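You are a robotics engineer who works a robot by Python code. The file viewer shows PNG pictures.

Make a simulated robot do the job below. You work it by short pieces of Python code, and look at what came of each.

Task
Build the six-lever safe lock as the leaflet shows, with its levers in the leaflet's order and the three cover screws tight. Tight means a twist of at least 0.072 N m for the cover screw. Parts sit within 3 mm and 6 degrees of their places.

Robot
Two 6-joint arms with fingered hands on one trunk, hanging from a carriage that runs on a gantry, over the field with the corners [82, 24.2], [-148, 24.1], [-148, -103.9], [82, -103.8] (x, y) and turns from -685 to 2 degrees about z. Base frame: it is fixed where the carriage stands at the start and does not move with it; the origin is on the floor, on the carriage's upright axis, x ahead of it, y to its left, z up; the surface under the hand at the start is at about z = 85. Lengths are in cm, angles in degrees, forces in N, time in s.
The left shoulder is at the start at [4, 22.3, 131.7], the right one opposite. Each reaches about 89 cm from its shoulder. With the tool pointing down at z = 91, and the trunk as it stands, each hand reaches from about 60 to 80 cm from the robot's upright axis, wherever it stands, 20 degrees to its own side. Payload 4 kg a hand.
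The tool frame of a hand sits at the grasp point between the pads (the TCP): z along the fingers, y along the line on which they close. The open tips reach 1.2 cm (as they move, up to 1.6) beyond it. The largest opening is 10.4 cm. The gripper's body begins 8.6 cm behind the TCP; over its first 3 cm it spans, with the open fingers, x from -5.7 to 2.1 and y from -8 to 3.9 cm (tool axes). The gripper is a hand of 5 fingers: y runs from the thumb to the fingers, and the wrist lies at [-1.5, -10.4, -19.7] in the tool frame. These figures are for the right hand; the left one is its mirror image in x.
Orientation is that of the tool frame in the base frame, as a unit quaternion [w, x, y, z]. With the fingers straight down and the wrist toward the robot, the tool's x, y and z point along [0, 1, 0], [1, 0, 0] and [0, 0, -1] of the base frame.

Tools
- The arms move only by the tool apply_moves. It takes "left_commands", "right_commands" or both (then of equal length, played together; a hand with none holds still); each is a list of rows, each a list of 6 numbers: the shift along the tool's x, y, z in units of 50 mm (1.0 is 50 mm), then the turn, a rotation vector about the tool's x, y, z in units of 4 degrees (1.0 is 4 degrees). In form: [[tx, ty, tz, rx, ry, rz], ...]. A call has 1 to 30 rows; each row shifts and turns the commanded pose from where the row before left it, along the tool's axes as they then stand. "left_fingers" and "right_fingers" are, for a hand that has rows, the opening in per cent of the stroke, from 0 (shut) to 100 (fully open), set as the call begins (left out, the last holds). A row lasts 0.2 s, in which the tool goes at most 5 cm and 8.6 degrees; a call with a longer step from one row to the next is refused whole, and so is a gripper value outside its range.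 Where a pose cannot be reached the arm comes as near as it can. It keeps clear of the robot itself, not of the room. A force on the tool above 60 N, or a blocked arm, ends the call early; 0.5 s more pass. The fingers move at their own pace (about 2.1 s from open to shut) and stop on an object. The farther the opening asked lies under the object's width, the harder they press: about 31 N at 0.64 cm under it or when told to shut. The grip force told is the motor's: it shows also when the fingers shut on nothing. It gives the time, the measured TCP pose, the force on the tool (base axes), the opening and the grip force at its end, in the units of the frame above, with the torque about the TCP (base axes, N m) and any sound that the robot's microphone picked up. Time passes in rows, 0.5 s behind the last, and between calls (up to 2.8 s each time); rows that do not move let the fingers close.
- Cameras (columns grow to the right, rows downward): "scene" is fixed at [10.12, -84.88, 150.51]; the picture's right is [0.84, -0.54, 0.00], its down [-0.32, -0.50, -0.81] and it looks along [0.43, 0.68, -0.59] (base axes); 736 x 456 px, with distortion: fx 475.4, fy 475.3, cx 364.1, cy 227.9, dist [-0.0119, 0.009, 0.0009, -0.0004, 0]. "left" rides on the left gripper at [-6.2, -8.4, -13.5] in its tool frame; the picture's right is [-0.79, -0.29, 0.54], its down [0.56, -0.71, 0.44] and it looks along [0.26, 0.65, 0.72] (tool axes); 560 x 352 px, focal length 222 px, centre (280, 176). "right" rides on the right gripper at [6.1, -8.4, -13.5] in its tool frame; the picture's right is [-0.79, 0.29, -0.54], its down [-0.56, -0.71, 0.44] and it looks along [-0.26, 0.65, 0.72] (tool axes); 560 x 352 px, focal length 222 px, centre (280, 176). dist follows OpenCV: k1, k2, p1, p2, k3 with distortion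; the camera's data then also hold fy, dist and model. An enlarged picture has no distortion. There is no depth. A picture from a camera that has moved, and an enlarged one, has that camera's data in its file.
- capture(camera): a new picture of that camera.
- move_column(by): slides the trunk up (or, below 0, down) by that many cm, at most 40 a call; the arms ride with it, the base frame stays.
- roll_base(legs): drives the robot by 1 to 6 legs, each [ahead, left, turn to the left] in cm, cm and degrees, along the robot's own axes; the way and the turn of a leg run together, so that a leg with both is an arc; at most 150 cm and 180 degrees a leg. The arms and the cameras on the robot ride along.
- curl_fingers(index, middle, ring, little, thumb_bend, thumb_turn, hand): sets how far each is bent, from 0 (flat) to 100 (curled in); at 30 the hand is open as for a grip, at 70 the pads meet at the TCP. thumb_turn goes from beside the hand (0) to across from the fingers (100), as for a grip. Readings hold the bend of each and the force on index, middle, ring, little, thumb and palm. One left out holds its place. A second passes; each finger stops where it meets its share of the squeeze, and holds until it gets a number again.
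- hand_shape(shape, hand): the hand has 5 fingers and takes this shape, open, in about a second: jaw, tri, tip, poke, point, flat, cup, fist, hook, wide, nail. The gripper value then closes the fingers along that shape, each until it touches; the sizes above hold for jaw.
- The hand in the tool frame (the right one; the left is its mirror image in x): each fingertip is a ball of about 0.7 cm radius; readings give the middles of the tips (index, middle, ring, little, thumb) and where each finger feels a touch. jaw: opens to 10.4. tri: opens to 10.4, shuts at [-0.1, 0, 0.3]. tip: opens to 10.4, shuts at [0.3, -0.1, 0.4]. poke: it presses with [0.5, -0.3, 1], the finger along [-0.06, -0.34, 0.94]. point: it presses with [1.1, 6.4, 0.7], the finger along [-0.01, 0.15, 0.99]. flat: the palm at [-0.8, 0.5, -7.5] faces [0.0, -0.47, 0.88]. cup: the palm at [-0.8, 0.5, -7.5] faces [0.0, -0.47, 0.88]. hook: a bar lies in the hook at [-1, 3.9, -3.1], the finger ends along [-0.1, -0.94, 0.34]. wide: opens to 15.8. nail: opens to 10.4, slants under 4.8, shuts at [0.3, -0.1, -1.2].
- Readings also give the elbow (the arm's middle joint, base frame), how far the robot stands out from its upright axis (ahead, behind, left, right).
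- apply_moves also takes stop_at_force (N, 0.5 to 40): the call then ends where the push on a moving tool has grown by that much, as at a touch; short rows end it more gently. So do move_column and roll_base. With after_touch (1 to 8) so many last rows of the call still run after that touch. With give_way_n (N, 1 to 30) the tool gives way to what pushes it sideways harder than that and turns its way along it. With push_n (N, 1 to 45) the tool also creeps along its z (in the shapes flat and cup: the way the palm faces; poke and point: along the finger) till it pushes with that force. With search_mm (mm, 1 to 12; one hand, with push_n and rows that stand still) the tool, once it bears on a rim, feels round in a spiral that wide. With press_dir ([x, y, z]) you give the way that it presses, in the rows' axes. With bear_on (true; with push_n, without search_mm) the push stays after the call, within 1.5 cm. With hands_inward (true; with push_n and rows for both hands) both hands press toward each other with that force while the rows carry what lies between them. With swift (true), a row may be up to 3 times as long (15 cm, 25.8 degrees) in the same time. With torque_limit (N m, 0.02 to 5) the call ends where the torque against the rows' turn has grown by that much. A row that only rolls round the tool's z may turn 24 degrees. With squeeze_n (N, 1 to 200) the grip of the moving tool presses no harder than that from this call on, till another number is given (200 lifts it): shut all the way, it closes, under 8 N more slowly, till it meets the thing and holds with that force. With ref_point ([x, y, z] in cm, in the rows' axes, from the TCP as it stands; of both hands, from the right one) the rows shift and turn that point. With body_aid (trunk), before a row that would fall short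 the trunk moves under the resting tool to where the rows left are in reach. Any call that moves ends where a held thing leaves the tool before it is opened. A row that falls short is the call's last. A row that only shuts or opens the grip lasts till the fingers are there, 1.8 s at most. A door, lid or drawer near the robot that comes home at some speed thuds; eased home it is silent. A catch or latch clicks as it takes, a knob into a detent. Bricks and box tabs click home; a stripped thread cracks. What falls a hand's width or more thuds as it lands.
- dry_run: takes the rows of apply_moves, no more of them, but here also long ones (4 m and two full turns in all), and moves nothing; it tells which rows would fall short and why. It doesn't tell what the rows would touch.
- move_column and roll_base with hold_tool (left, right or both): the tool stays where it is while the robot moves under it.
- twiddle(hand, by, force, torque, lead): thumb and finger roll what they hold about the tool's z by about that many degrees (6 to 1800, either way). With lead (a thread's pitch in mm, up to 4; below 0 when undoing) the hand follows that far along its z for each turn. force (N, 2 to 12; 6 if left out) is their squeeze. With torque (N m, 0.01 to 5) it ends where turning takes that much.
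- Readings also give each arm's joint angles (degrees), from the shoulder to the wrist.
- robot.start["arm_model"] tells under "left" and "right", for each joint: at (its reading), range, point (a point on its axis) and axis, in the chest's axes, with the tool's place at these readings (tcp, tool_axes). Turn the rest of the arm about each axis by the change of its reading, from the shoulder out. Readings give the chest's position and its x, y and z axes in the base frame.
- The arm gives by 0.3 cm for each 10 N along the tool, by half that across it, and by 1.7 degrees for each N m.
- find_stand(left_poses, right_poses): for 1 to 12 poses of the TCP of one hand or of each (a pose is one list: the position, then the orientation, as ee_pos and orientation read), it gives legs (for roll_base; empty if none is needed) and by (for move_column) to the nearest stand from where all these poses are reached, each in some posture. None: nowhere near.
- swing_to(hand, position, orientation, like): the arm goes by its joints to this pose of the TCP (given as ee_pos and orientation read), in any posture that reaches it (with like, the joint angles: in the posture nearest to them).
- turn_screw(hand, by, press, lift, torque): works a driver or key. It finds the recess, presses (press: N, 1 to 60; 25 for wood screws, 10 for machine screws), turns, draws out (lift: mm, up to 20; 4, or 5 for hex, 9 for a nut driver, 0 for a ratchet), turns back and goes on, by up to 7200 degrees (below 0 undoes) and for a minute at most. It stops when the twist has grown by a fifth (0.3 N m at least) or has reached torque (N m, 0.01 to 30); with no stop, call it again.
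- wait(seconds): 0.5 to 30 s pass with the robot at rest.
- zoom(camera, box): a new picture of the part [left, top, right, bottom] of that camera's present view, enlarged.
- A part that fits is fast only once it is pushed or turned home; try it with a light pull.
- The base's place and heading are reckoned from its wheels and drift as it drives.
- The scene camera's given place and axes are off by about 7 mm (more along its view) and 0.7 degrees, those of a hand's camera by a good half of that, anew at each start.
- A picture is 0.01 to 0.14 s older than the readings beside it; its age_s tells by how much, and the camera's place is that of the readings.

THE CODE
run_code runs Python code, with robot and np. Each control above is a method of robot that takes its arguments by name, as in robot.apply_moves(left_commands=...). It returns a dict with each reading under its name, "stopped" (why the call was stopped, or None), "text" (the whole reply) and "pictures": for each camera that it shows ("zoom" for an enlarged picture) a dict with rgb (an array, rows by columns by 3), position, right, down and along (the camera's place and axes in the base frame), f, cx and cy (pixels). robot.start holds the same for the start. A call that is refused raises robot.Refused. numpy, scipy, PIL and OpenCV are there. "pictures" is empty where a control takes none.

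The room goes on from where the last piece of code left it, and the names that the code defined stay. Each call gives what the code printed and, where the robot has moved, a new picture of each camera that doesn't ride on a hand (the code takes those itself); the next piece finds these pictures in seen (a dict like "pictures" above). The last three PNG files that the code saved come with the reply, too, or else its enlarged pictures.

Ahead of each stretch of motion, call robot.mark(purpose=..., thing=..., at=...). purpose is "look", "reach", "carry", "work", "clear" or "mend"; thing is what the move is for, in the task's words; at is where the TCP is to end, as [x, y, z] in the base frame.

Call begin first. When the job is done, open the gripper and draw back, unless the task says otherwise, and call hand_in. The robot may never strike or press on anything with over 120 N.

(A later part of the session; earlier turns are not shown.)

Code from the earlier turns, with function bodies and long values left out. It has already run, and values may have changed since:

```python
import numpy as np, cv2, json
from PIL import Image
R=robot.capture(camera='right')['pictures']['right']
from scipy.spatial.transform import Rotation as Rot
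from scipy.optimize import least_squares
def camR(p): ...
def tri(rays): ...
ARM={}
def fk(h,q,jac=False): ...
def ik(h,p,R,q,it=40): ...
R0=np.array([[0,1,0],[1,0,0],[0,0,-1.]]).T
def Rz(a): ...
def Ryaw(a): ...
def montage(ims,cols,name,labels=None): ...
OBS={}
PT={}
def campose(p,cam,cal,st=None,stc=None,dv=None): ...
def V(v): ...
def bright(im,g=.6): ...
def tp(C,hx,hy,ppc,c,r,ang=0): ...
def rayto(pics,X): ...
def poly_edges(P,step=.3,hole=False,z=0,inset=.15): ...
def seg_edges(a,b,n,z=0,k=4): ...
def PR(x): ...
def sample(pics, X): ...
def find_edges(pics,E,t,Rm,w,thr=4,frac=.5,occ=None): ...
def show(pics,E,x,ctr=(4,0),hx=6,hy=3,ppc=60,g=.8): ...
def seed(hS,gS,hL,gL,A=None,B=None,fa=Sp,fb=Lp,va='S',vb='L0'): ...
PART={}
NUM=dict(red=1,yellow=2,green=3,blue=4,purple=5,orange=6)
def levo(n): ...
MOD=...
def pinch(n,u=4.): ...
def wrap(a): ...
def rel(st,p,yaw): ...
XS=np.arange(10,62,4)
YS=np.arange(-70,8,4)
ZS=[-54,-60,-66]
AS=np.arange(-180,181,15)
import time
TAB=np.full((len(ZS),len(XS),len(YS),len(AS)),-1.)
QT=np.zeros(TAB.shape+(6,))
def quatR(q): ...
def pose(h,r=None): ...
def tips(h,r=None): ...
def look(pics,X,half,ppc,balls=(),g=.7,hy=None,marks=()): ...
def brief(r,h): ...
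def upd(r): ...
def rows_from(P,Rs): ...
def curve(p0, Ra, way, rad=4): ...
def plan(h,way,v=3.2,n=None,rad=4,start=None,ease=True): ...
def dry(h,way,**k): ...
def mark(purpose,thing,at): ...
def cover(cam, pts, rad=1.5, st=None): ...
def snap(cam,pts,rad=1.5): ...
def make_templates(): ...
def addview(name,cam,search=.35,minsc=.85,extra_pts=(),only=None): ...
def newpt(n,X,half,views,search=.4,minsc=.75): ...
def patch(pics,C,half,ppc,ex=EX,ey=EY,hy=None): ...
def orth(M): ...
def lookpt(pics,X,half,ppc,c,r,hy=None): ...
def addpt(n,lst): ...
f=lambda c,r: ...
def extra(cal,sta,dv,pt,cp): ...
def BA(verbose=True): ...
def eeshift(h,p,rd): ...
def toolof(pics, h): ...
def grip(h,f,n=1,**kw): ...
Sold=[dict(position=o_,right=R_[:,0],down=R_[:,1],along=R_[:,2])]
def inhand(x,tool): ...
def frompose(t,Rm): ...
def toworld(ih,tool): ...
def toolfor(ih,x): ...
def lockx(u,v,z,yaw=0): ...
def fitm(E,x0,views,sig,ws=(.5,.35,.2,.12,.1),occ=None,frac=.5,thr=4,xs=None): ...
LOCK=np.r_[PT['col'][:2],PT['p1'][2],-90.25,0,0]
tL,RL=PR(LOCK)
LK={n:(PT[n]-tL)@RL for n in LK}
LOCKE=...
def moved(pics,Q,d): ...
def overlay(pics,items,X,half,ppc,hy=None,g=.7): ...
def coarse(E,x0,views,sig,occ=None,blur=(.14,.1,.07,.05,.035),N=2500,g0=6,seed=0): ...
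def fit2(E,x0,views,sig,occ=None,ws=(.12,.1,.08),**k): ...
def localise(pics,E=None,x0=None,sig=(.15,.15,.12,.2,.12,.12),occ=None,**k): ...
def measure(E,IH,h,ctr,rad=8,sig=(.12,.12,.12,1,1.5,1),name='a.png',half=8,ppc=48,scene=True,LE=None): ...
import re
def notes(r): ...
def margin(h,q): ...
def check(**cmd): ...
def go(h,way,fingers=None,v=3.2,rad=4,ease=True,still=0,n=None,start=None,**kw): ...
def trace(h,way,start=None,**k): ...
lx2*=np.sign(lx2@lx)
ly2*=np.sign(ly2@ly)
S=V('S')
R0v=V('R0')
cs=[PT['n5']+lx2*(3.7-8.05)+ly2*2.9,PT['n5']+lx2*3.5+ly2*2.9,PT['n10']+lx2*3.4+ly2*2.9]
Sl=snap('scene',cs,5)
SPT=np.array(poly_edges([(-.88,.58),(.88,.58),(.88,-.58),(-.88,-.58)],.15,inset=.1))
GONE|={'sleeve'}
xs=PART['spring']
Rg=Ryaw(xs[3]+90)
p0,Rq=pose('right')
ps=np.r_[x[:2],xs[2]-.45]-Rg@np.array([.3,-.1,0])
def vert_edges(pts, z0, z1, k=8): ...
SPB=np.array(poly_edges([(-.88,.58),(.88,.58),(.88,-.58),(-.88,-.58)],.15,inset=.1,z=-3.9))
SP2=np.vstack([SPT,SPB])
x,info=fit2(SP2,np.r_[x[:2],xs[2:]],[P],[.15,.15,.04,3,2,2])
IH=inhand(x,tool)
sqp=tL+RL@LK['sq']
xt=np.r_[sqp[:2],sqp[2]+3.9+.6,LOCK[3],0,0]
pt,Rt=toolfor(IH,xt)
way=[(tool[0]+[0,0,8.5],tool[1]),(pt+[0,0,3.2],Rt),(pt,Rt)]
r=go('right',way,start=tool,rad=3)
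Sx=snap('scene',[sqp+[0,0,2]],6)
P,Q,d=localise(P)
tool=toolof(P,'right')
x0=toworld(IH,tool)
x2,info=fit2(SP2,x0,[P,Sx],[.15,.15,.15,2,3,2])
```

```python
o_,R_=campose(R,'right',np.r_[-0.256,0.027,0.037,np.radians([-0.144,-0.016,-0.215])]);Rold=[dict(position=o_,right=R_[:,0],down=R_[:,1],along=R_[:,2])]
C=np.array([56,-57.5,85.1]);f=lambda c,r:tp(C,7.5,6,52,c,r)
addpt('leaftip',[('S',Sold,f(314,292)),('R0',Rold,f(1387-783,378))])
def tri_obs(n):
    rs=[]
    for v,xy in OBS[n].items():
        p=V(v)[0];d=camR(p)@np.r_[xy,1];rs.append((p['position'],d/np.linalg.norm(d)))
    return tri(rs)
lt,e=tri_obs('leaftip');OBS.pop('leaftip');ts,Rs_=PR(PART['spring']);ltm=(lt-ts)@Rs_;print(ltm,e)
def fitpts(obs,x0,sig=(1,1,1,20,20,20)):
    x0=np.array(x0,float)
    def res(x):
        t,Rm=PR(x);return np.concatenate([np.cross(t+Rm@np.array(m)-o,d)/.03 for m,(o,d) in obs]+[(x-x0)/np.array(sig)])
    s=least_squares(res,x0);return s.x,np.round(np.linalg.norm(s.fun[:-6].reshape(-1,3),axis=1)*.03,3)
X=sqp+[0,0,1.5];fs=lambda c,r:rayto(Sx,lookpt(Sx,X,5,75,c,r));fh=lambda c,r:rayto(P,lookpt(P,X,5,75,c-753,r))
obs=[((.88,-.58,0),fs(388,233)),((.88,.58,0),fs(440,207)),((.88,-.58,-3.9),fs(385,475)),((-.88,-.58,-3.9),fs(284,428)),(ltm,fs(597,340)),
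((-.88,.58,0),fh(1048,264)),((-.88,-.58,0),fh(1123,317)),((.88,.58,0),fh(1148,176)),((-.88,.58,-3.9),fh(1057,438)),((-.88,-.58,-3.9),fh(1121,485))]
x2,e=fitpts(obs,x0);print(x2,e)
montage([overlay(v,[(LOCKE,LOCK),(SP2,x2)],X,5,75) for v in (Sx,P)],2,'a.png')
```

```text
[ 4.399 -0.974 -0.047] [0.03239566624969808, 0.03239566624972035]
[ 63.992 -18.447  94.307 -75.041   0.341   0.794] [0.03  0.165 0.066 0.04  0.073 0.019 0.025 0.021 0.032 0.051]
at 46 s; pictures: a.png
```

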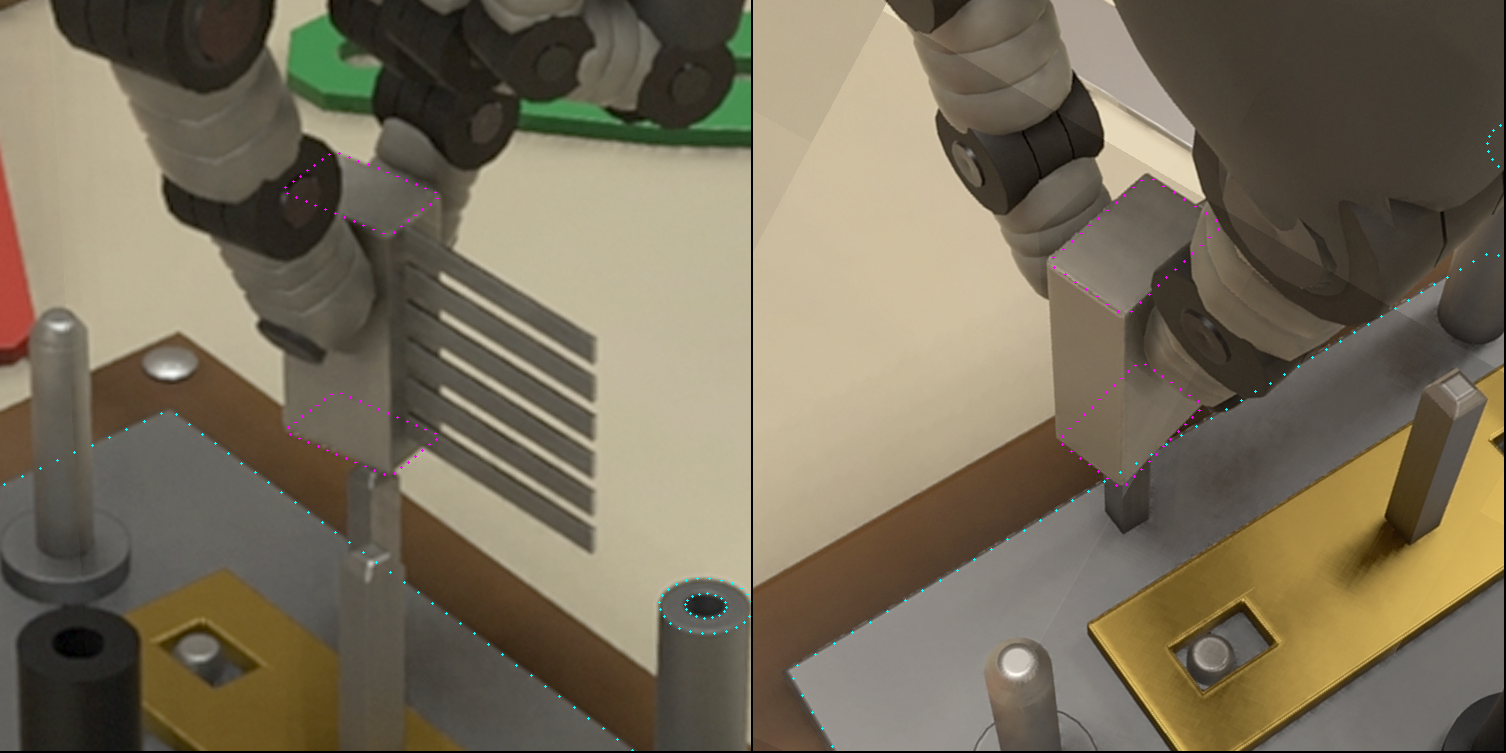

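```python
x3,info=fitm(SP2,x2,[P,Sx],[.05,.05,.05,.7,.7,.7],ws=(.1,.08));print(x3,info)
IH=inhand(x3,tool);xt=np.r_[sqp[:2],LOCK[2]+3.9,LOCK[3],0,0];pt,Rt=toolfor(IH,xt);print(pt,Rot.from_matrix(Rt@R0.T).as_euler('ZYX',degrees=True))
way=[(pt+[0,0,2.85],Rt),(pt+[0,0,2.6],Rt),(pt+[0,0,-.12],Rt)]
print(trace('right',way,start=tool,v=.4,rad=.1,ease=False))
dry('right',way,start=tool,v=.4,rad=.1,ease=False)
```

```text
[ 64.024 -18.463  94.305 -74.891   0.661   0.91 ] {'n': 114, 'inl': 94, 'med': 0.017, 'sd': array([0.02, 0.01, 0.01, 0.56, 0.32, 0.26])}
[ 64.306 -18.827  90.842] [-16.101  -1.282  -1.412]
([2.8, 2.6, 2.4, 2.2, 2.1, 1.9, 1.7, 1.6, 1.4, 1.2, 1.1, 0.9, 0.8, 0.7, 0.5, 0.4, 0.3, 0.2, 0.1, 0.0, 0.0, 0.0, 0.1, 0.1, 0.1, 0.2, 0.2], array([ 29.36 , -14.615,  74.199, -27.541, -68.424,  20.708]))
27 every row is in reach
right fingertips at the last pose, as now bent (base frame): [[65.0, -18.4, 90.2], [63.5, -19.5, 96.4], [63.0, -21.0, 97.3], [62.2, -22.5, 97.8], [63.0, -18.4, 90.3]]
at 46 s; pictures: scene
```

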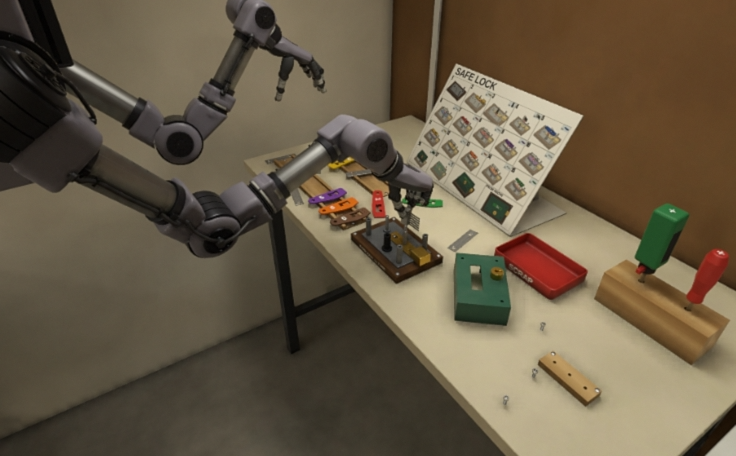

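```python
def segrows(start,segs):
    Ps=[start[0]];Rs=[start[1]]
    for p,Rm,n in segs:
        a=Ps[-1];Ra=Rs[-1];rv=Rot.from_matrix(Ra.T@Rm).as_rotvec()
        for k in range(1,n+1):Ps.append(a+(p-a)*k/n);Rs.append(Ra@Rot.from_rotvec(rv*k/n).as_matrix())
    return rows_from(Ps,Rs)
def go2(h,start,segs,fingers=None,**kw):
    a={h+'_commands':segrows(start,segs)};check(**a)
    if fingers is not None:a[h+'_fingers']=float(fingers)
    r=upd(robot.apply_moves(**a,**kw));brief(r,h);n=[l for l in notes(r) if l.strip()]
    if n:print(*n,sep='\n')
    return r
def notes(r):
    return [l for l in r['text'].split('\n') if l.strip() and not re.match(r'^(clock|left_|right_|trunk travel|robot x|stands out|chest |(left|right) joints allow)',l)]
mark('carry','spring block',pt)
r=go2('right',tool,[(pt+[0,0,2.8],Rt,4),(pt+[0,0,2.6],Rt,2),(pt+[0,0,2.0],Rt,3),(pt+[0,0,-.12],Rt,6)],stop_at_force=4)
P=snap('right',[sqp,sqp+[0,0,2],tL+RL@[0,-4,2],tL+RL@[0,2,2],tL+RL@[6,2,2]],4);Sx=snap('scene',[sqp+[0,0,0]],6)
P,Q,d=localise(P);tool=toolof(P,'right')
x0=toworld(IH,tool);x2,info=fit2(SP2,x0,[P,Sx],[.1,.1,.15,3,2,2]);print(x0,x2,info,xt)
montage([overlay(v,[(LOCKE,LOCK),(SP2,x2)],sqp,5,75) for v in (Sx,P)],2,'a.png')
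```

```text
t=49.2 right p=[ 64.27 -18.87  90.66] ypr=[-16.2  -1.4  -1.4] F=[0.0, -0.4, 0.9] T=[0.0, -0.02, -0.01] open=0.64 grip=14.0 ff=[14.5, 0.0, 0.1, 0.0, 14.8, 0.1] stop=None
localise [ 0.06   0.133 -0.015 -0.067  0.043  0.01 ] {'n': 131, 'inl': 127, 'med': 0.009, 'sd': array([0.01, 0.01, 0.02, 0.09, 0.09, 0.1 ])}
[ 64.261 -18.532  91.245 -90.322  -0.031   0.264] [ 64.296 -18.475  91.276 -94.604   0.169   0.759] {'n': 116, 'inl': 90, 'med': 0.017, 'sd': array([0.01, 0.01, 0.01, 0.96, 0.34, 0.28])} [ 64.204 -18.478  91.315 -90.25    0.      0.   ]
at 49 s; pictures: scene, a.png
```

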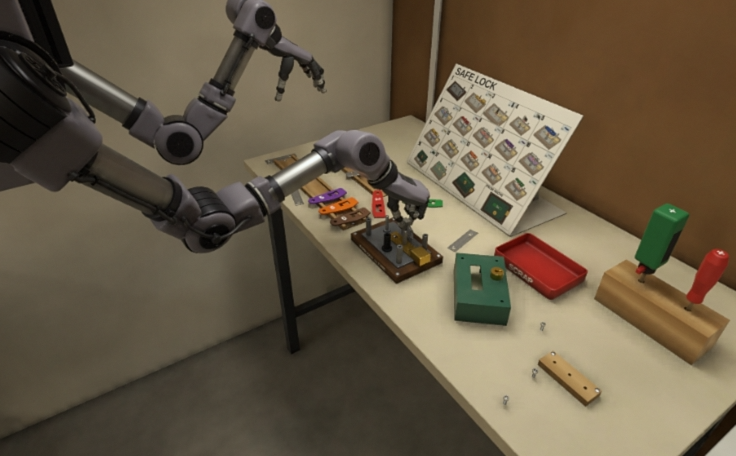

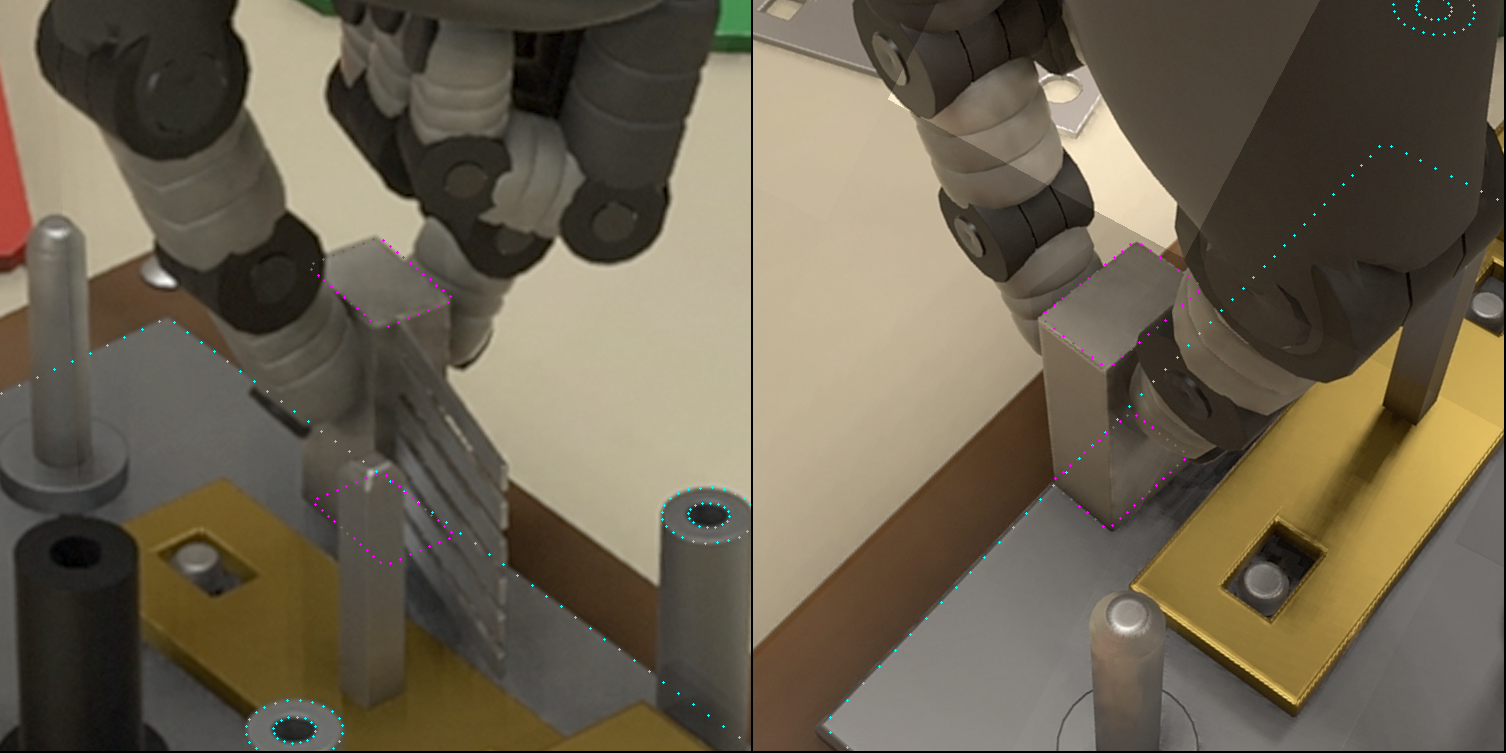

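```python
X=sqp;fs=lambda c,r:rayto(Sx,lookpt(Sx,X,5,75,c,r));fh=lambda c,r:rayto(P,lookpt(P,X,5,75,c-753,r))
obs=[((.88,-.58,0),fs(384,326)),((.88,.58,0),fs(449,297)),((-.88,.58,0),fs(378,238)),(ltm,fs(503,464)),(ltm+[0,0,-3.45],fs(502,680)),
((-.88,.58,0),fh(1039,319)),((-.88,-.58,0),fh(1107,369)),((.88,.58,0),fh(1137,241)),((-.88,.58,-3.9),fh(1053,484)),((-.88,-.58,-3.9),fh(1111,529))]
x3,e=fitpts(obs,x2);print(x3,e,(x3[:3]-tL)@RL)
t3,R3=PR(x3);print('leaf tip in lock frame',(t3+R3@ltm-tL)@RL)
o,d=fs(503,464);print((o+d*(91.24-o[2])/d[2]-tL)@RL)
```

```text
[ 64.285 -18.441  91.304 -95.341  -0.824   0.016] [0.079 0.033 0.029 0.032 0.032 0.018 0.024 0.022 0.035 0.018] [3.351 2.805 3.888]
leaf tip in lock frame [7.646 1.445 3.904]
[7.515 1.538 3.825]
at 49 s; pictures: none, as the robot has not moved
```

```python
IH=inhand(x3,tool);xt=np.r_[x3[0]-.04,x3[1],x3[2],LOCK[3]+.8,x3[4],x3[5]];pt,Rt=toolfor(IH,xt)
mark('carry','spring block',pt)
r=go2('right',tool,[(pt,Rt,3)])
Sx=snap('scene',[sqp+[0,0,0]],6);P=snap('right',[sqp,sqp+[0,0,2],tL+RL@[0,-4,2],tL+RL@[0,2,2],tL+RL@[6,2,2]],4)
P,Q,d=localise(P);tool=toolof(P,'right')
LEAFE=seg_edges((.95,-.29),(4.4,-.974),(0,1),z=-.05,k=14)
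x2,info=fit2(SP2,toworld(IH,tool),[P,Sx],[.1,.1,.05,3,1,1]);print(x2,info)
t3,R3=PR(xt)
montage([look(v,sqp,5,75,marks=[t3+R3@ltm,t3+R3@(ltm+[0,0,-3.45]),t3+R3@[.88,.58,0],t3+R3@[-.88,.58,0]]) for v in (Sx,P)],2,'a.png')
```

```text
t=50.0 right p=[ 64.32 -18.87  90.66] ypr=[-10.4  -1.6  -1.6] F=[-0.3, 0.9, 1.2] T=[0.01, 0.02, -0.01] open=0.6 grip=13.2 ff=[13.6, 0.0, 0.0, 0.0, 13.5, 0.1] stop=None
localise [-0.01  -0.01  -0.027 -0.011 -0.007  0.027] {'n': 124, 'inl': 112, 'med': 0.006, 'sd': array([0.01, 0.01, 0.02, 0.09, 0.09, 0.1 ])}
[ 64.267 -18.479  91.294 -88.409  -0.284   0.798] {'n': 115, 'inl': 84, 'med': 0.024, 'sd': array([0.02, 0.01, 0.01, 0.94, 0.33, 0.3 ])}
at 50 s; pictures: scene, a.png
```

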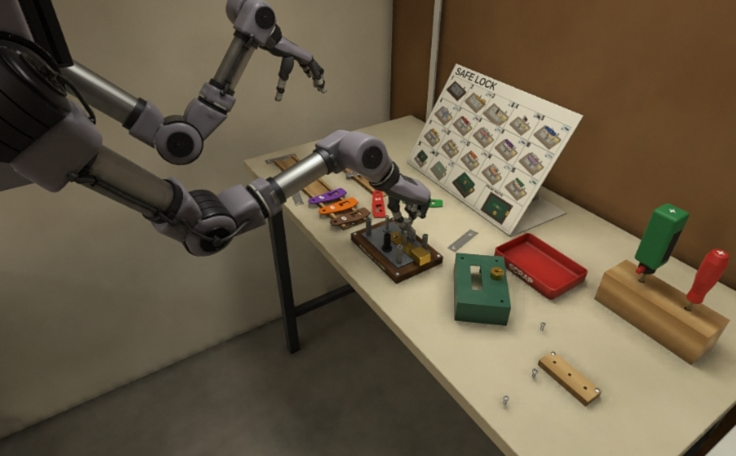

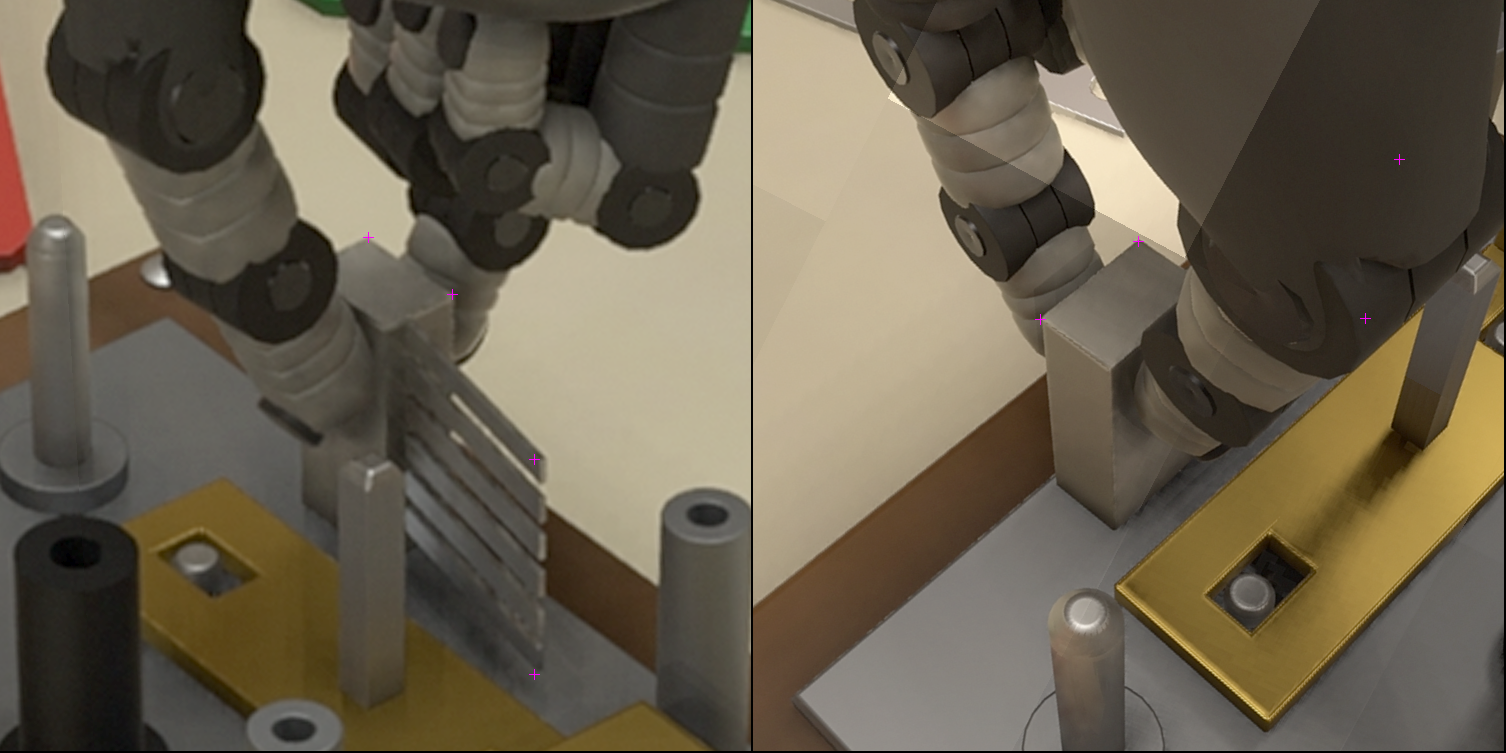

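```python
S=V('S');L0v=V('L0');R0v=V('R0')
Sx=snap('scene',[[57,34.7,85.2],[74,12,86],[52,13,85]],6)
PART['D']=np.r_[54.0,34.75,85.25,-2.5,0,0]
for n in list(NUM)+list('ABCDE'):
    vs=[S if n not in 'ACD' else Sx,L0v]+([R0v] if n in('red','green','E') else [])
    x0=PART[n].copy();flat=n not in('blue','red')
    if flat:x0[4:]=0
    PART[n],info=fit2(MOD[n],x0,vs,[.2,.2,.1,1,.05 if flat else .5,.05 if flat else .5]);print(n,PART[n],info['n'],info['inl'])
M=np.full(TAB.shape,-5.)
for idx in np.argwhere(TAB>=0):M[tuple(idx)]=margin('right',QT[tuple(idx)])
from scipy.interpolate import RegularGridInterpolator as RGI
MI=RGI((np.array(ZS[::-1],float),XS,YS,AS),M[::-1],bounds_error=False,fill_value=-5)
def mg(h,st,p,yaw):
    st=np.atleast_2d(st);a=np.radians(-st[:,2]);dx=p[0]-st[:,0];dy=p[1]-st[:,1];x=np.cos(a)*dx-np.sin(a)*dy;y=np.sin(a)*dx+np.cos(a)*dy;w=wrap(yaw-st[:,2])
    if h=='left':y=-y;w=-w
    return MI(np.stack([np.clip(p[2]-st[:,3]-1,-66,-54),x,y,w],1))
names=list(NUM)+list('ABCDE');need={n:(pinch(n,1.5),PART[n][3]+90+(5 if len(n)>1 else 9)) for n in names}
pl=(tL+RL@[1.5,0,4],7)
for cz in (146,149,152):
    G_=np.array([[x,y,hd,cz] for x in range(10,56,2) for y in range(-60,25,2) for hd in (0,-10,-20,-30,-45)],float)
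    ok={n:mg('left',G_,*need[n])>4 for n in names};okp=np.minimum(mg('left',G_,*pl),mg('left',G_,pl[0]+[0,0,4],7))>4
    cnt=sum(ok.values())*okp
    for hd in (0,-10,-20,-30,-45):
        c=cnt*(G_[:,2]==hd);I=np.where(c==c.max())[0];i=I[len(I)//2];print(cz,G_[i],len(I),[n for n in names if ok[n][i]])
```

```text
red [  69.519    0.44    86.644 -120.673    7.958    0.068] 315 279
yellow [  75.444   21.061   86.598 -171.94     0.021   -0.011] 210 204
green [ 74.976  -4.843  85.394 -41.082  -0.03    0.017] 315 292
blue [  76.853   31.319   85.552 -137.031   -6.952   -0.245] 210 203
purple [54.072  6.676 86.586  0.122 -0.018  0.022] 210 207
orange [54.054  1.071 86.624  0.009 -0.016  0.017] 210 165
A [ 76.186  11.206  86.456 162.891   0.008   0.003] 147 140
B [62.813 21.337 85.228 58.705 -0.013  0.002] 205 196
C [51.407  9.68  85.236 75.554 -0.    -0.002] 166 162
D [53.976 34.706 85.237 -3.211 -0.009  0.009] 140 106
E [ 72.096 -26.137  85.253  14.513  -0.004   0.008] 257 233
146 [ 34. -58.   0. 146.] 7 ['red', 'green', 'purple', 'orange', 'C', 'E']
146 [ 32. -40. -10. 146.] 4 ['red', 'green', 'purple', 'orange', 'B', 'C']
146 [ 16. -36. -20. 146.] 4 ['red', 'green', 'purple', 'orange', 'C', 'E']
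146 [ 20. -30. -30. 146.] 5 ['red', 'green', 'purple', 'orange', 'A', 'E']
146 [ 12. -14. -45. 146.] 2 ['red', 'yellow', 'green', 'purple', 'orange', 'A', 'B', 'C']
149 [ 28. -46.   0. 149.] 46 ['red', 'green', 'purple', 'orange', 'C']
149 [ 32. -40. -10. 149.] 1 ['red', 'green', 'purple', 'orange', 'B', 'C']
149 [ 22. -38. -20. 149.] 6 ['red', 'green', 'purple', 'orange', 'C']
149 [ 16. -30. -30. 149.] 9 ['red', 'green', 'purple', 'orange', 'C']
149 [ 12. -12. -45. 149.] 2 ['red', 'yellow', 'green', 'purple', 'orange', 'A', 'C']
152 [ 28. -44.   0. 152.] 44 ['red', 'green', 'purple', 'orange', 'C']
152 [ 24. -46. -10. 152.] 21 ['red', 'green', 'purple', 'orange', 'E']
152 [ 22. -36. -20. 152.] 6 ['red', 'green', 'purple', 'orange', 'C']
152 [ 14. -24. -30. 152.] 8 ['red', 'green', 'purple', 'orange', 'C']
152 [ 10. -10. -45. 152.] 6 ['red', 'green', 'purple', 'orange', 'C']
at 50 s; pictures: 410_zoom.png, 411_zoom.png, 412_zoom.png
```

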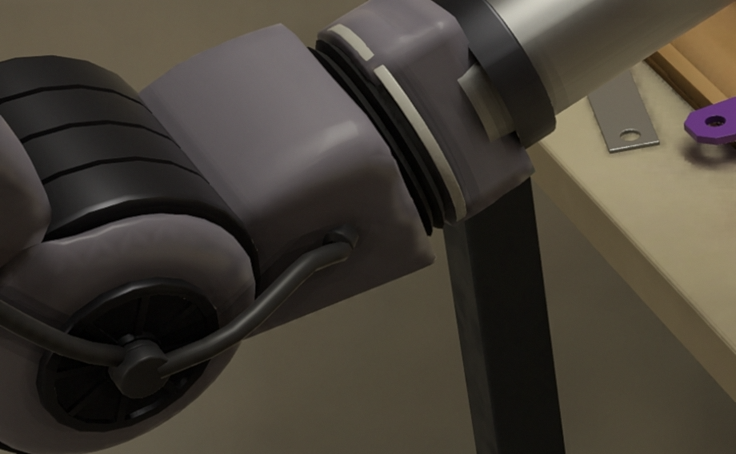

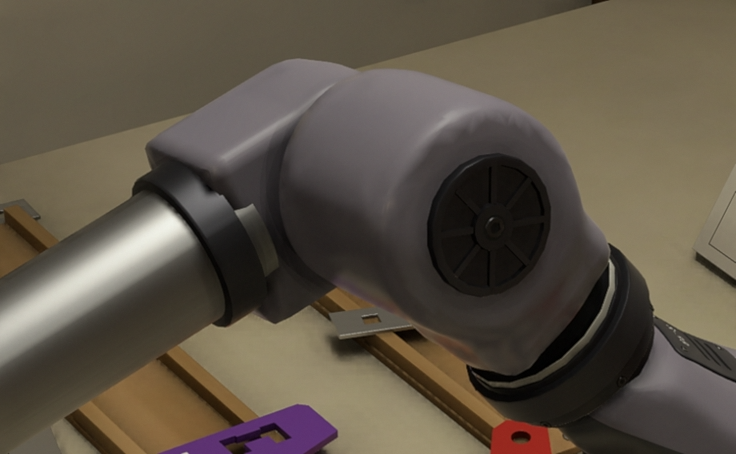

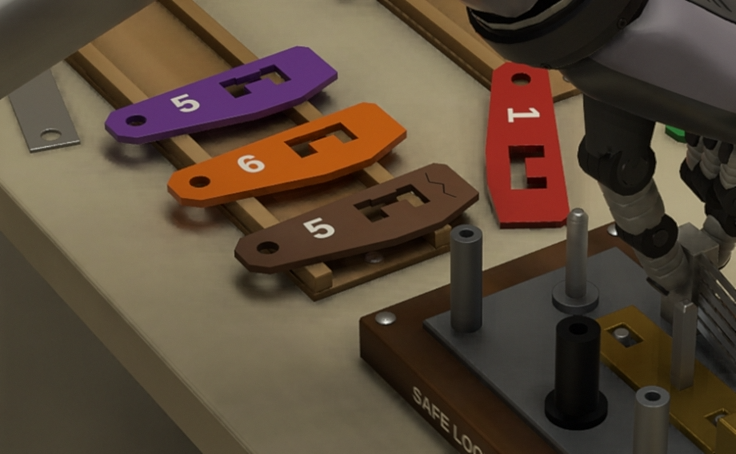

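```python
from scipy.optimize import minimize
def seedq(h,p,w):
    x,y,z=p
    if h=='left':y=-y;w=-w
    idx=np.argwhere(M>0);c=np.stack([np.array(ZS)[idx[:,0]]+1,XS[idx[:,1]],YS[idx[:,2]],AS[idx[:,3]]/4],1)
    q=QT[tuple(idx[np.argmin(((c-[z,x,y,w/4])**2).sum(1))])].copy()
    if h=='left':q[3]*=-1;q[5]*=-1
    return q
print(fk('left',ARM['right']['q0']*[1,1,1,-1,1,-1])[0],fk('right',ARM['right']['q0'])[0],fk('left',ARM['right']['q0'])[0])
```

```text
[ 51.642  30.811 -21.572] [ 52.32 -28.27 -21.93] [ 52.319  28.268 -21.928]
at 50 s; pictures: none, as the robot has not moved
```

```python
IDX=np.argwhere(M>0);CC=np.stack([np.array(ZS)[IDX[:,0]]+1,XS[IDX[:,1]],YS[IDX[:,2]],AS[IDX[:,3]]/4],1)
def seedq(h,p,w):
    x,y,z=p
    if h=='left':y=-y;w=-w
    return QT[tuple(IDX[np.argmin(((CC-[z,x,y,w/4])**2).sum(1))])].copy()
def mreal(h,st,p,yaw,full=False):
    pr,w=rel(st,p,yaw);q,e=ik(h,pr,Ryaw(w),seedq(h,pr,w),25)
    m=min(margin(h,q),(q[2]-15)*.5) if e<.1 else -3-e
    return (m,q) if full else m
def evalst(st,ns):
    o={n:min(mreal('left',st,*need[n]),mreal('left',st,need[n][0]+[0,0,7],need[n][1])) for n in ns}
    o['pl']=min(mreal('left',st,pl[0]-[0,0,1.5],7),mreal('left',st,pl[0]+[0,0,4],7));return o
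t0=time.time();res_=[]
for hd in (-45,-55,-65,-75):
    for x in (4,10,16,22):
        for y in (-12,-6,0,6,12):
            st=np.array([x,y,hd,145.]);
            if mreal('left',st,*pl)<2:continue
            o={n:mreal('left',st,*need[n]) for n in names};res_.append((sum(min(v,3) for v in np.maximum(list(o.values()),-3)),st,o))
res_.sort(key=lambda a:-a[0])
for s,st,o in res_[:8]:print(round(s,1),st,{k:round(float(v)) for k,v in o.items()})
print(time.time()-t0)
```

```text
25.9 [ 16. -12. -55. 145.] {'red': 18, 'yellow': 12, 'green': 28, 'blue': 3, 'purple': 9, 'orange': 4, 'A': 14, 'B': 7, 'C': 13, 'D': -9, 'E': 2}
24.5 [ 10.  -6. -55. 145.] {'red': 34, 'yellow': 8, 'green': 25, 'blue': 3, 'purple': 4, 'orange': 1, 'A': 20, 'B': 17, 'C': 29, 'D': 3, 'E': -9}
20.3 [ 16.  -6. -65. 145.] {'red': 14, 'yellow': 6, 'green': 24, 'blue': 7, 'purple': 5, 'orange': 1, 'A': 15, 'B': 7, 'C': 8, 'D': -14, 'E': -2}
19.8 [  4.  12. -55. 145.] {'red': 28, 'yellow': 23, 'green': -6, 'blue': 26, 'purple': 2, 'orange': 4, 'A': 13, 'B': 5, 'C': 6, 'D': 15, 'E': -21}
18.6 [ 10.   0. -55. 145.] {'red': 38, 'yellow': 24, 'green': 20, 'blue': 16, 'purple': 1, 'orange': -3, 'A': 24, 'B': 11, 'C': 22, 'D': 4, 'E': -11}
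17.8 [  4.   6. -55. 145.] {'red': 34, 'yellow': 19, 'green': -4, 'blue': 19, 'purple': 1, 'orange': 2, 'A': 12, 'B': 3, 'C': 11, 'D': 11, 'E': -17}
15.0 [ 10. -12. -45. 145.] {'red': 40, 'yellow': 9, 'green': 23, 'blue': -5, 'purple': 7, 'orange': 5, 'A': -6, 'B': 13, 'C': 20, 'D': 12, 'E': -9}
14.1 [ 10.   0. -65. 145.] {'red': 28, 'yellow': 16, 'green': 26, 'blue': 14, 'purple': 2, 'orange': -4, 'A': 13, 'B': 13, 'C': 22, 'D': -6, 'E': -9}
3.5362179279327393
at 50 s; pictures: none, as the robot has not moved
```

```python
def cost(st,ns):
    o=evalst(st,ns);v=np.array(list(o.values()));return np.log(np.sum(np.exp(-v/1.5)))
for ns in (names,[n for n in names if n!='E']):
    best=None
    for s0 in ([13,-10,-54,145],[10,-8,-50,143],[8,-2,-57,142]):
        s=minimize(cost,s0,args=(ns,),method='Nelder-Mead',options=dict(maxfev=120,initial_simplex=np.array(s0)+np.vstack([np.zeros(4),np.diag([3,3,4,3])])))
        print(s.x.round(1),round(s.fun,2),{k:round(float(v)) for k,v in evalst(s.x,names).items()})
```

```text
[ 16.9  -9.8 -58.7 153.5] 5.87 {'red': 18, 'yellow': -4, 'green': 23, 'blue': -7, 'purple': 11, 'orange': 6, 'A': 10, 'B': 9, 'C': 14, 'D': -7, 'E': -7, 'pl': 7}
[ 13.7  -9.4 -42.1 143.2] 6.73 {'red': 29, 'yellow': -3, 'green': 18, 'blue': 2, 'purple': -8, 'orange': -8, 'A': 26, 'B': 15, 'C': 14, 'D': -8, 'E': -8, 'pl': -7}
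[  6.2  -3.7 -53.1 144. ] 8.34 {'red': 36, 'yellow': 15, 'green': 18, 'blue': -5, 'purple': -9, 'orange': -10, 'A': 14, 'B': 12, 'C': 22, 'D': -8, 'E': -12, 'pl': 11}
[ 13.1 -10.3 -41.4 147.9] 3.06 {'red': 33, 'yellow': 15, 'green': 18, 'blue': 2, 'purple': 0, 'orange': -3, 'A': 16, 'B': 5, 'C': 13, 'D': 2, 'E': -11, 'pl': -3}
[  5.4   3.1 -45.2 146.2] 5.07 {'red': 26, 'yellow': 16, 'green': -4, 'blue': 18, 'purple': -6, 'orange': -5, 'A': -3, 'B': -5, 'C': -4, 'D': 14, 'E': -19, 'pl': -1}
[  2.8  -1.6 -53.8 146.3] 6.15 {'red': 33, 'yellow': -6, 'green': 2, 'blue': -5, 'purple': -6, 'orange': -7, 'A': -7, 'B': 1, 'C': 17, 'D': -6, 'E': -15, 'pl': 14}
at 50 s; pictures: none, as the robot has not moved
```

```python
t0=time.time();GR=[];MM=[]
for cz in (148,152):
  for hd in (-20,-35,-45,-55,-65):
    for x in range(4,34,4):
        for y in range(-36,16,4):
            st=np.array([x,y,hd,cz],float);pr,w=rel(st,*pl)
            if not(14<pr[0]<54 and 18<pr[1]<56):continue
            mp=mreal('left',st,pl[0]+[0,0,3],7)
            if mp<2:continue
            mp=min(mp,mreal('left',st,pl[0]-[0,0,1.5],7))
            if mp<2:continue
            row=[]
            for n in names:
                m=mreal('left',st,*need[n])
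                if m>0:m=min(m,mreal('left',st,need[n][0]+[0,0,5],need[n][1]))
                row.append(min(m,mp))
            GR.append(st);MM.append(row)
GR=np.array(GR);MM=np.array(MM);print(len(GR),time.time()-t0)
cnt=(MM>3).sum(1)
for i in np.argsort(-cnt)[:14]:print(GR[i],cnt[i],{n:int(m) for n,m in zip(names,MM[i])})
for j,n in enumerate(names):
    if n in('blue','D','E','yellow'):print(n,[(GR[i].astype(int).tolist(),int(MM[i,j])) for i in np.argsort(-MM[:,j])[:8]])
```

```text
342 46.66817021369934
[ 12.  -4. -55. 152.] 9 {'red': 5, 'yellow': 5, 'green': 5, 'blue': -5, 'purple': 5, 'orange': 3, 'A': 5, 'B': 5, 'C': 5, 'D': 5, 'E': -12}
[ 16.   0. -65. 152.] 8 {'red': 5, 'yellow': 5, 'green': 5, 'blue': 5, 'purple': 4, 'orange': 0, 'A': 5, 'B': 5, 'C': 5, 'D': -3, 'E': -9}
[ 16.  -4. -65. 152.] 8 {'red': 8, 'yellow': 5, 'green': 8, 'blue': -4, 'purple': 7, 'orange': 3, 'A': 7, 'B': 8, 'C': 8, 'D': -5, 'E': -8}
[ 24. -28. -35. 152.] 8 {'red': 4, 'yellow': -11, 'green': 4, 'blue': -12, 'purple': 4, 'orange': 4, 'A': -5, 'B': 4, 'C': 4, 'D': 4, 'E': 4}
[ 16.   4. -65. 152.] 7 {'red': 3, 'yellow': 3, 'green': 3, 'blue': 3, 'purple': 1, 'orange': -3, 'A': 3, 'B': 3, 'C': 3, 'D': -3, 'E': -11}
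[ 12.   8. -65. 152.] 7 {'red': 6, 'yellow': 6, 'green': 6, 'blue': 6, 'purple': 0, 'orange': -3, 'A': 6, 'B': 6, 'C': 6, 'D': -3, 'E': -15}
[ 20. -28. -35. 148.] 7 {'red': 8, 'yellow': -10, 'green': 8, 'blue': -11, 'purple': 8, 'orange': 8, 'A': -5, 'B': 7, 'C': 8, 'D': 0, 'E': 5}
[ 20. -12. -65. 152.] 7 {'red': 6, 'yellow': -4, 'green': 7, 'blue': -8, 'purple': 4, 'orange': 7, 'A': 5, 'B': 4, 'C': 3, 'D': -12, 'E': 1}
[  8.   8. -55. 152.] 7 {'red': 3, 'yellow': 3, 'green': -6, 'blue': 3, 'purple': 3, 'orange': 3, 'A': -3, 'B': -3, 'C': 3, 'D': 3, 'E': -19}
[ 12.  -8. -55. 152.] 7 {'red': 9, 'yellow': -5, 'green': 9, 'blue': -8, 'purple': 8, 'orange': 4, 'A': -3, 'B': 3, 'C': 9, 'D': 5, 'E': -10}
[ 16.  -8. -55. 152.] 7 {'red': 3, 'yellow': -5, 'green': 3, 'blue': -5, 'purple': 3, 'orange': 3, 'A': 3, 'B': 3, 'C': 3, 'D': 2, 'E': -8}
[ 16. -12. -55. 152.] 7 {'red': 7, 'yellow': -4, 'green': 7, 'blue': -8, 'purple': 7, 'orange': 7, 'A': 7, 'B': 4, 'C': 7, 'D': 0, 'E': -6}
[ 12. -32. -45. 148.] 7 {'red': 4, 'yellow': -13, 'green': 24, 'blue': -22, 'purple': 7, 'orange': 13, 'A': -37, 'B': -17, 'C': 9, 'D': 7, 'E': 5}
[  8.   4. -55. 152.] 7 {'red': 5, 'yellow': 5, 'green': -5, 'blue': 4, 'purple': 3, 'orange': 3, 'A': -4, 'B': -4, 'C': 5, 'D': 5, 'E': -17}
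yellow [([4, 12, -65, 148], 14), ([8, 8, -65, 152], 11), ([8, 12, -65, 152], 9), ([8, 12, -65, 148], 9), ([4, 4, -55, 148], 8), ([8, 4, -65, 148], 8), ([12, 4, -65, 152], 8), ([4, 8, -55, 148], 7)]
blue [([4, 8, -65, 148], 9), ([4, 12, -65, 148], 9), ([8, 4, -65, 148], 7), ([4, 8, -55, 148], 7), ([4, 4, -55, 148], 7), ([12, 4, -65, 152], 6), ([12, 8, -65, 152], 6), ([16, 0, -65, 152], 5)]
D [([8, -20, -45, 152], 17), ([4, -16, -45, 152], 16), ([12, -28, -35, 148], 15), ([8, -24, -35, 148], 15), ([4, -24, -45, 148], 14), ([4, -4, -55, 152], 14), ([4, -8, -55, 152], 14), ([8, -28, -35, 148], 14)]
E [([16, -36, -45, 152], 10), ([20, -36, -35, 152], 9), ([24, -32, -35, 152], 8), ([24, -36, -35, 152], 8), ([20, -28, -45, 152], 7), ([16, -28, -55, 152], 7), ([16, -36, -35, 148], 7), ([12, -36, -45, 148], 7)]
at 50 s; pictures: none, as the robot has not moved
```

```python
def evalst(st,ns):
    o={n:min(mreal('left',st,*need[n]),mreal('left',st,need[n][0]+[0,0,4],need[n][1])) for n in ns}
    o['pl']=min(mreal('left',st,pl[0]-[0,0,1.5],7),mreal('left',st,pl[0]+[0,0,2.5],7));return o
ns=[n for n in names if n not in('E','orange')]
for s0 in ([11,1,-57,151],[9,3,-56,151.5],[13,-1,-58,151]):
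    s=minimize(cost,s0,args=(ns,),method='Nelder-Mead',options=dict(maxfev=150,initial_simplex=np.array(s0)+np.vstack([np.zeros(4),np.diag([1.5,1.5,2,1.5])])))
    print(s.x.round(1),round(s.fun,2),{k:round(float(v)) for k,v in evalst(s.x,names).items()})
T_=s.x
for n in names:print(n,mreal('left',T_,*need[n],True)[1].round())
print('pl',mreal('left',T_,*pl,True)[1].round())
```

```text
[ 13.3   4.6 -61.9 153.6] -2.13 {'red': 28, 'yellow': 18, 'green': 7, 'blue': 6, 'purple': 6, 'orange': 5, 'A': 17, 'B': 12, 'C': 27, 'D': 5, 'E': -15, 'pl': 5}
[ 13.3   4.6 -61.9 153.6] -2.13 {'red': 28, 'yellow': 18, 'green': 7, 'blue': 6, 'purple': 6, 'orange': 5, 'A': 17, 'B': 12, 'C': 27, 'D': 5, 'E': -15, 'pl': 5}
[ 13.3   4.6 -61.9 153.6] -2.13 {'red': 28, 'yellow': 18, 'green': 8, 'blue': 6, 'purple': 6, 'orange': 5, 'A': 17, 'B': 12, 'C': 27, 'D': 5, 'E': -15, 'pl': 5}
red [-20.  18.  77. -18. -30.  60.]
yellow [ -27.   50.   50.  135.  -38. -104.]
green [ 21.  12.  30. -25. -67. 123.]
blue [-28.  37.  28. -11.  34.  58.]
purple [ -13.    6.   80.   -8. -101.  157.]
orange [  -5.    2.   74.  -12. -103.  157.]
A [ -12.   46.   49.  109.  -51. -102.]
B [ -14.   42.   39. -117.   81.   -6.]
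C [ -23.   26.   86.   56.  -87. -133.]
D [-45.  25.  83.  12. -74. 163.]
E [ 50.   5.   2.  -3. -83. 169.]
pl [ -1.  -5.  74. -44. -65.  85.]
at 50 s; pictures: none, as the robot has not moved
```

```python
def simpath(h,st,q,way,start,v=3.2):
    rows,Q=plan(h,way,v=v,start=start,ease=False);m=99;s6=99;dj=0
    for a in Q[1:]:
        Rt=Rot.from_euler('ZYX',a[3:]*2,degrees=True).as_matrix()@R0;Qz=Rz(-st[2])
        q2,e=ik(h,Qz@(a[:3]-np.r_[st[0],st[1],st[3]]),Qz@Rt,q,15);dj=max(dj,np.abs(q2-q).max());q=q2
        m=min(m,margin(h,q) if e<.1 else -9);s6=min(s6,abs(q[4]))
    return q,m,s6,dj
def options(st,ns):
    for n in ns:
        out=[]
        for side,yp in (('n',7),('r',-173)):
            m0,q=mreal('left',st,pl[0]+[0,0,2.3],yp,True);y1=need[n][1]+(yp-7)
            for k in (-1,0,1):
                ye=yp+wrap(y1-yp)+360*k
                if abs(ye-yp)>230:continue
                p1=need[n][0];way=[(pl[0]+[0,0,3.5],Ryaw(yp),yp),(p1+[0,0,7],Ryaw(ye),ye),(p1,Ryaw(ye),ye)]
                q2,m,s6,dj=simpath('left',st,q,way,(pl[0]+[0,0,2.3],Ryaw(yp)))
                if m>0:out.append(f'{side} turn {ye-yp:.0f} m {min(m,m0):.0f} j6 {s6:.0f} dj {dj:.0f}')
        print(n,out)
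T_=np.array([13.3,4.6,-61.9,153.6]);print(mreal('left',T_,pl[0],-173,True));options(T_,names)
```

```text
(np.float64(17.934289638267074), array([  21.435,   15.187,   55.174,   46.166,  -97.066, -121.417]))
red ['n turn -33 m 5 j6 30 dj 8', 'r turn -33 m 0 j6 89 dj 30']
yellow []
green ['n turn 47 m 5 j6 67 dj 16']
blue []
purple ['n turn 88 m 3 j6 73 dj 9', 'r turn 88 m 14 j6 22 dj 11']
orange ['n turn 88 m 1 j6 73 dj 8', 'r turn 88 m 14 j6 29 dj 10']
A ['n turn -105 m 5 j6 20 dj 28']
B ['n turn -209 m 5 j6 30 dj 15']
C ['n turn -192 m 5 j6 39 dj 10', 'r turn 168 m 14 j6 27 dj 15']
D ['n turn 89 m 3 j6 72 dj 9']
E ['r turn 107 m 14 j6 24 dj 20']
at 50 s; pictures: none, as the robot has not moved
```

```python
def pathscore(st,n,side,lift=5,ret=False):
    yp=7 if side=='n' else -173
    key=(tuple(st),side)
    if key not in PC:
        m0,q=mreal('left',st,pl[0]+[0,0,2.3],yp,True);m1=mreal('left',st,pl[0]-[0,0,1.5],yp);PC[key]=(min(m0,m1,(-q[4]-15)/2),q)
    m0,q=PC[key]
    if m0<2:return -9
    y1=need[n][1]+(yp-7);r0=wrap(yp-st[2]);ye=yp+wrap(y1-st[2])-r0;p1=need[n][0]
    if np.linalg.norm(p1-10.4*Rz(ye)[:,0]+[0,0,19.7]-(np.r_[st[:2],st[3]]+Rz(st[2])@[4,22.3,0]))>68:return -9
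    way=[(pl[0]+[0,0,3.],Ryaw(yp),yp),(p1+[0,0,lift+1],Ryaw(ye),ye),(p1,Ryaw(ye),ye)]
    q2,m,s6,dj=simpath('left',st,q,way,(pl[0]+[0,0,2.3],Ryaw(yp)),v=4.5)
    return min(m,m0,(s6-12)/2,(q2[2]-12)/2)
PC={};t0=time.time();RES=[]
for cz in (143,147):
  for hd in (0,-20,-35,-50,-60):
    for x in range(4,40,6):
        for y in range(-52,14,6):
            st=np.array([x,y,hd,cz],float);pr,w=rel(st,*pl)
            if not(18<pr[0]<54 and 18<pr[1]<46):continue
            if pathscore(st,'red','n')==-9 and PC[(tuple(st),'n')][0]<2:continue
            RES.append((st,[pathscore(st,n,'n') for n in names]))
  print(time.time()-t0,len(RES))
GR=np.array([a for a,b in RES]);MM=np.array([b for a,b in RES]);cnt=(MM>3).sum(1)
for i in np.argsort(-cnt-MM.clip(-3,8).sum(1)*.01)[:14]:print(GR[i],cnt[i],{n:int(m) for n,m in zip(names,MM[i])})
for j,n in enumerate(names):
    if n in('blue','D','E','yellow','A','B'):print(n,[(GR[i].astype(int).tolist(),int(MM[i,j])) for i in np.argsort(-MM[:,j])[:6]])
```

```text
44.33304023742676 61
80.2423186302185 126
[ 10. -22. -35. 147.] 6 {'red': 9, 'yellow': -9, 'green': 10, 'blue': -9, 'purple': 9, 'orange': 6, 'A': -9, 'B': -9, 'C': 10, 'D': 10, 'E': -9}
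[  4. -22. -35. 147.] 6 {'red': 10, 'yellow': -9, 'green': 6, 'blue': -9, 'purple': 10, 'orange': 8, 'A': -9, 'B': -9, 'C': 5, 'D': 15, 'E': -9}
[ 22. -34. -20. 147.] 6 {'red': 5, 'yellow': -9, 'green': 5, 'blue': -9, 'purple': 5, 'orange': 5, 'A': -9, 'B': 5, 'C': 2, 'D': 5, 'E': -5}
[ 16. -34. -20. 143.] 5 {'red': 10, 'yellow': -9, 'green': 10, 'blue': -9, 'purple': 10, 'orange': 9, 'A': -9, 'B': -9, 'C': 1, 'D': 5, 'E': -1}
[ 10. -28. -35. 147.] 5 {'red': 6, 'yellow': -9, 'green': 19, 'blue': -9, 'purple': 14, 'orange': 9, 'A': -9, 'B': -9, 'C': 2, 'D': 6, 'E': -9}
[ 28. -46.   0. 143.] 5 {'red': 12, 'yellow': -9, 'green': 12, 'blue': -9, 'purple': 12, 'orange': 12, 'A': -9, 'B': -9, 'C': -9, 'D': 8, 'E': -11}
[ 10. -34. -20. 143.] 5 {'red': 14, 'yellow': -9, 'green': 14, 'blue': -9, 'purple': 12, 'orange': 9, 'A': -9, 'B': -9, 'C': -9, 'D': 14, 'E': -9}
[ 34. -52.   0. 147.] 5 {'red': 9, 'yellow': -9, 'green': 15, 'blue': -9, 'purple': 15, 'orange': 15, 'A': -9, 'B': -9, 'C': 9, 'D': -9, 'E': -4}
[  4. -28. -35. 147.] 5 {'red': 8, 'yellow': -9, 'green': 9, 'blue': -9, 'purple': 15, 'orange': 11, 'A': -9, 'B': -9, 'C': -9, 'D': 9, 'E': -9}
[ 16. -34. -20. 147.] 5 {'red': 10, 'yellow': -9, 'green': 10, 'blue': -9, 'purple': 10, 'orange': 10, 'A': -9, 'B': -9, 'C': -9, 'D': 10, 'E': -9}
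[ 22. -40. -20. 147.] 5 {'red': 4, 'yellow': -9, 'green': 18, 'blue': -9, 'purple': 18, 'orange': 18, 'A': -9, 'B': -9, 'C': -9, 'D': 5, 'E': 2}
[ 28. -52.   0. 147.] 5 {'red': 14, 'yellow': -9, 'green': 18, 'blue': -9, 'purple': 18, 'orange': 18, 'A': -9, 'B': -9, 'C': 7, 'D': -9, 'E': -2}
[  4.   8. -60. 143.] 5 {'red': 11, 'yellow': -9, 'green': 7, 'blue': -9, 'purple': -9, 'orange': -9, 'A': 7, 'B': 9, 'C': 11, 'D': -9, 'E': -9}
[ 34. -46.   0. 147.] 5 {'red': 12, 'yellow': -9, 'green': 12, 'blue': -9, 'purple': 12, 'orange': 12, 'A': -9, 'B': -9, 'C': 0, 'D': 3, 'E': -12}
yellow [([4, 2, -50, 147], 5), ([4, 2, -50, 143], 3), ([4, 8, -60, 147], -1), ([10, -52, 0, 143], -9), ([22, -52, 0, 143], -9), ([22, -46, 0, 143], -9)]
blue [([4, 2, -50, 147], 0), ([10, -52, 0, 143], -9), ([16, -52, 0, 143], -9), ([10, -46, 0, 143], -9), ([22, -52, 0, 143], -9), ([22, -46, 0, 143], -9)]
A [([4, 8, -60, 147], 8), ([4, 8, -60, 143], 7), ([4, 2, -50, 143], 5), ([10, 8, -60, 147], 4), ([10, -4, -50, 147], 3), ([10, -4, -50, 143], 2)]
B [([28, -40, -20, 147], 10), ([4, 8, -60, 143], 9), ([28, -40, -20, 143], 6), ([22, -34, -20, 147], 5), ([22, -34, -20, 143], 4), ([10, 8, -60, 147], 4)]
D [([4, -22, -35, 147], 15), ([10, -34, -20, 143], 14), ([16, -34, -20, 147], 10), ([10, -22, -35, 147], 10), ([4, -4, -50, 147], 10), ([4, -28, -35, 147], 9)]
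E [([22, -46, -20, 147], 9), ([16, -46, -20, 143], 7), ([28, -52, -20, 147], 7), ([28, -46, -20, 147], 6), ([16, -40, -20, 143], 5), ([16, -34, -35, 147], 4)]
at 50 s; pictures: none, as the robot has not moved
```

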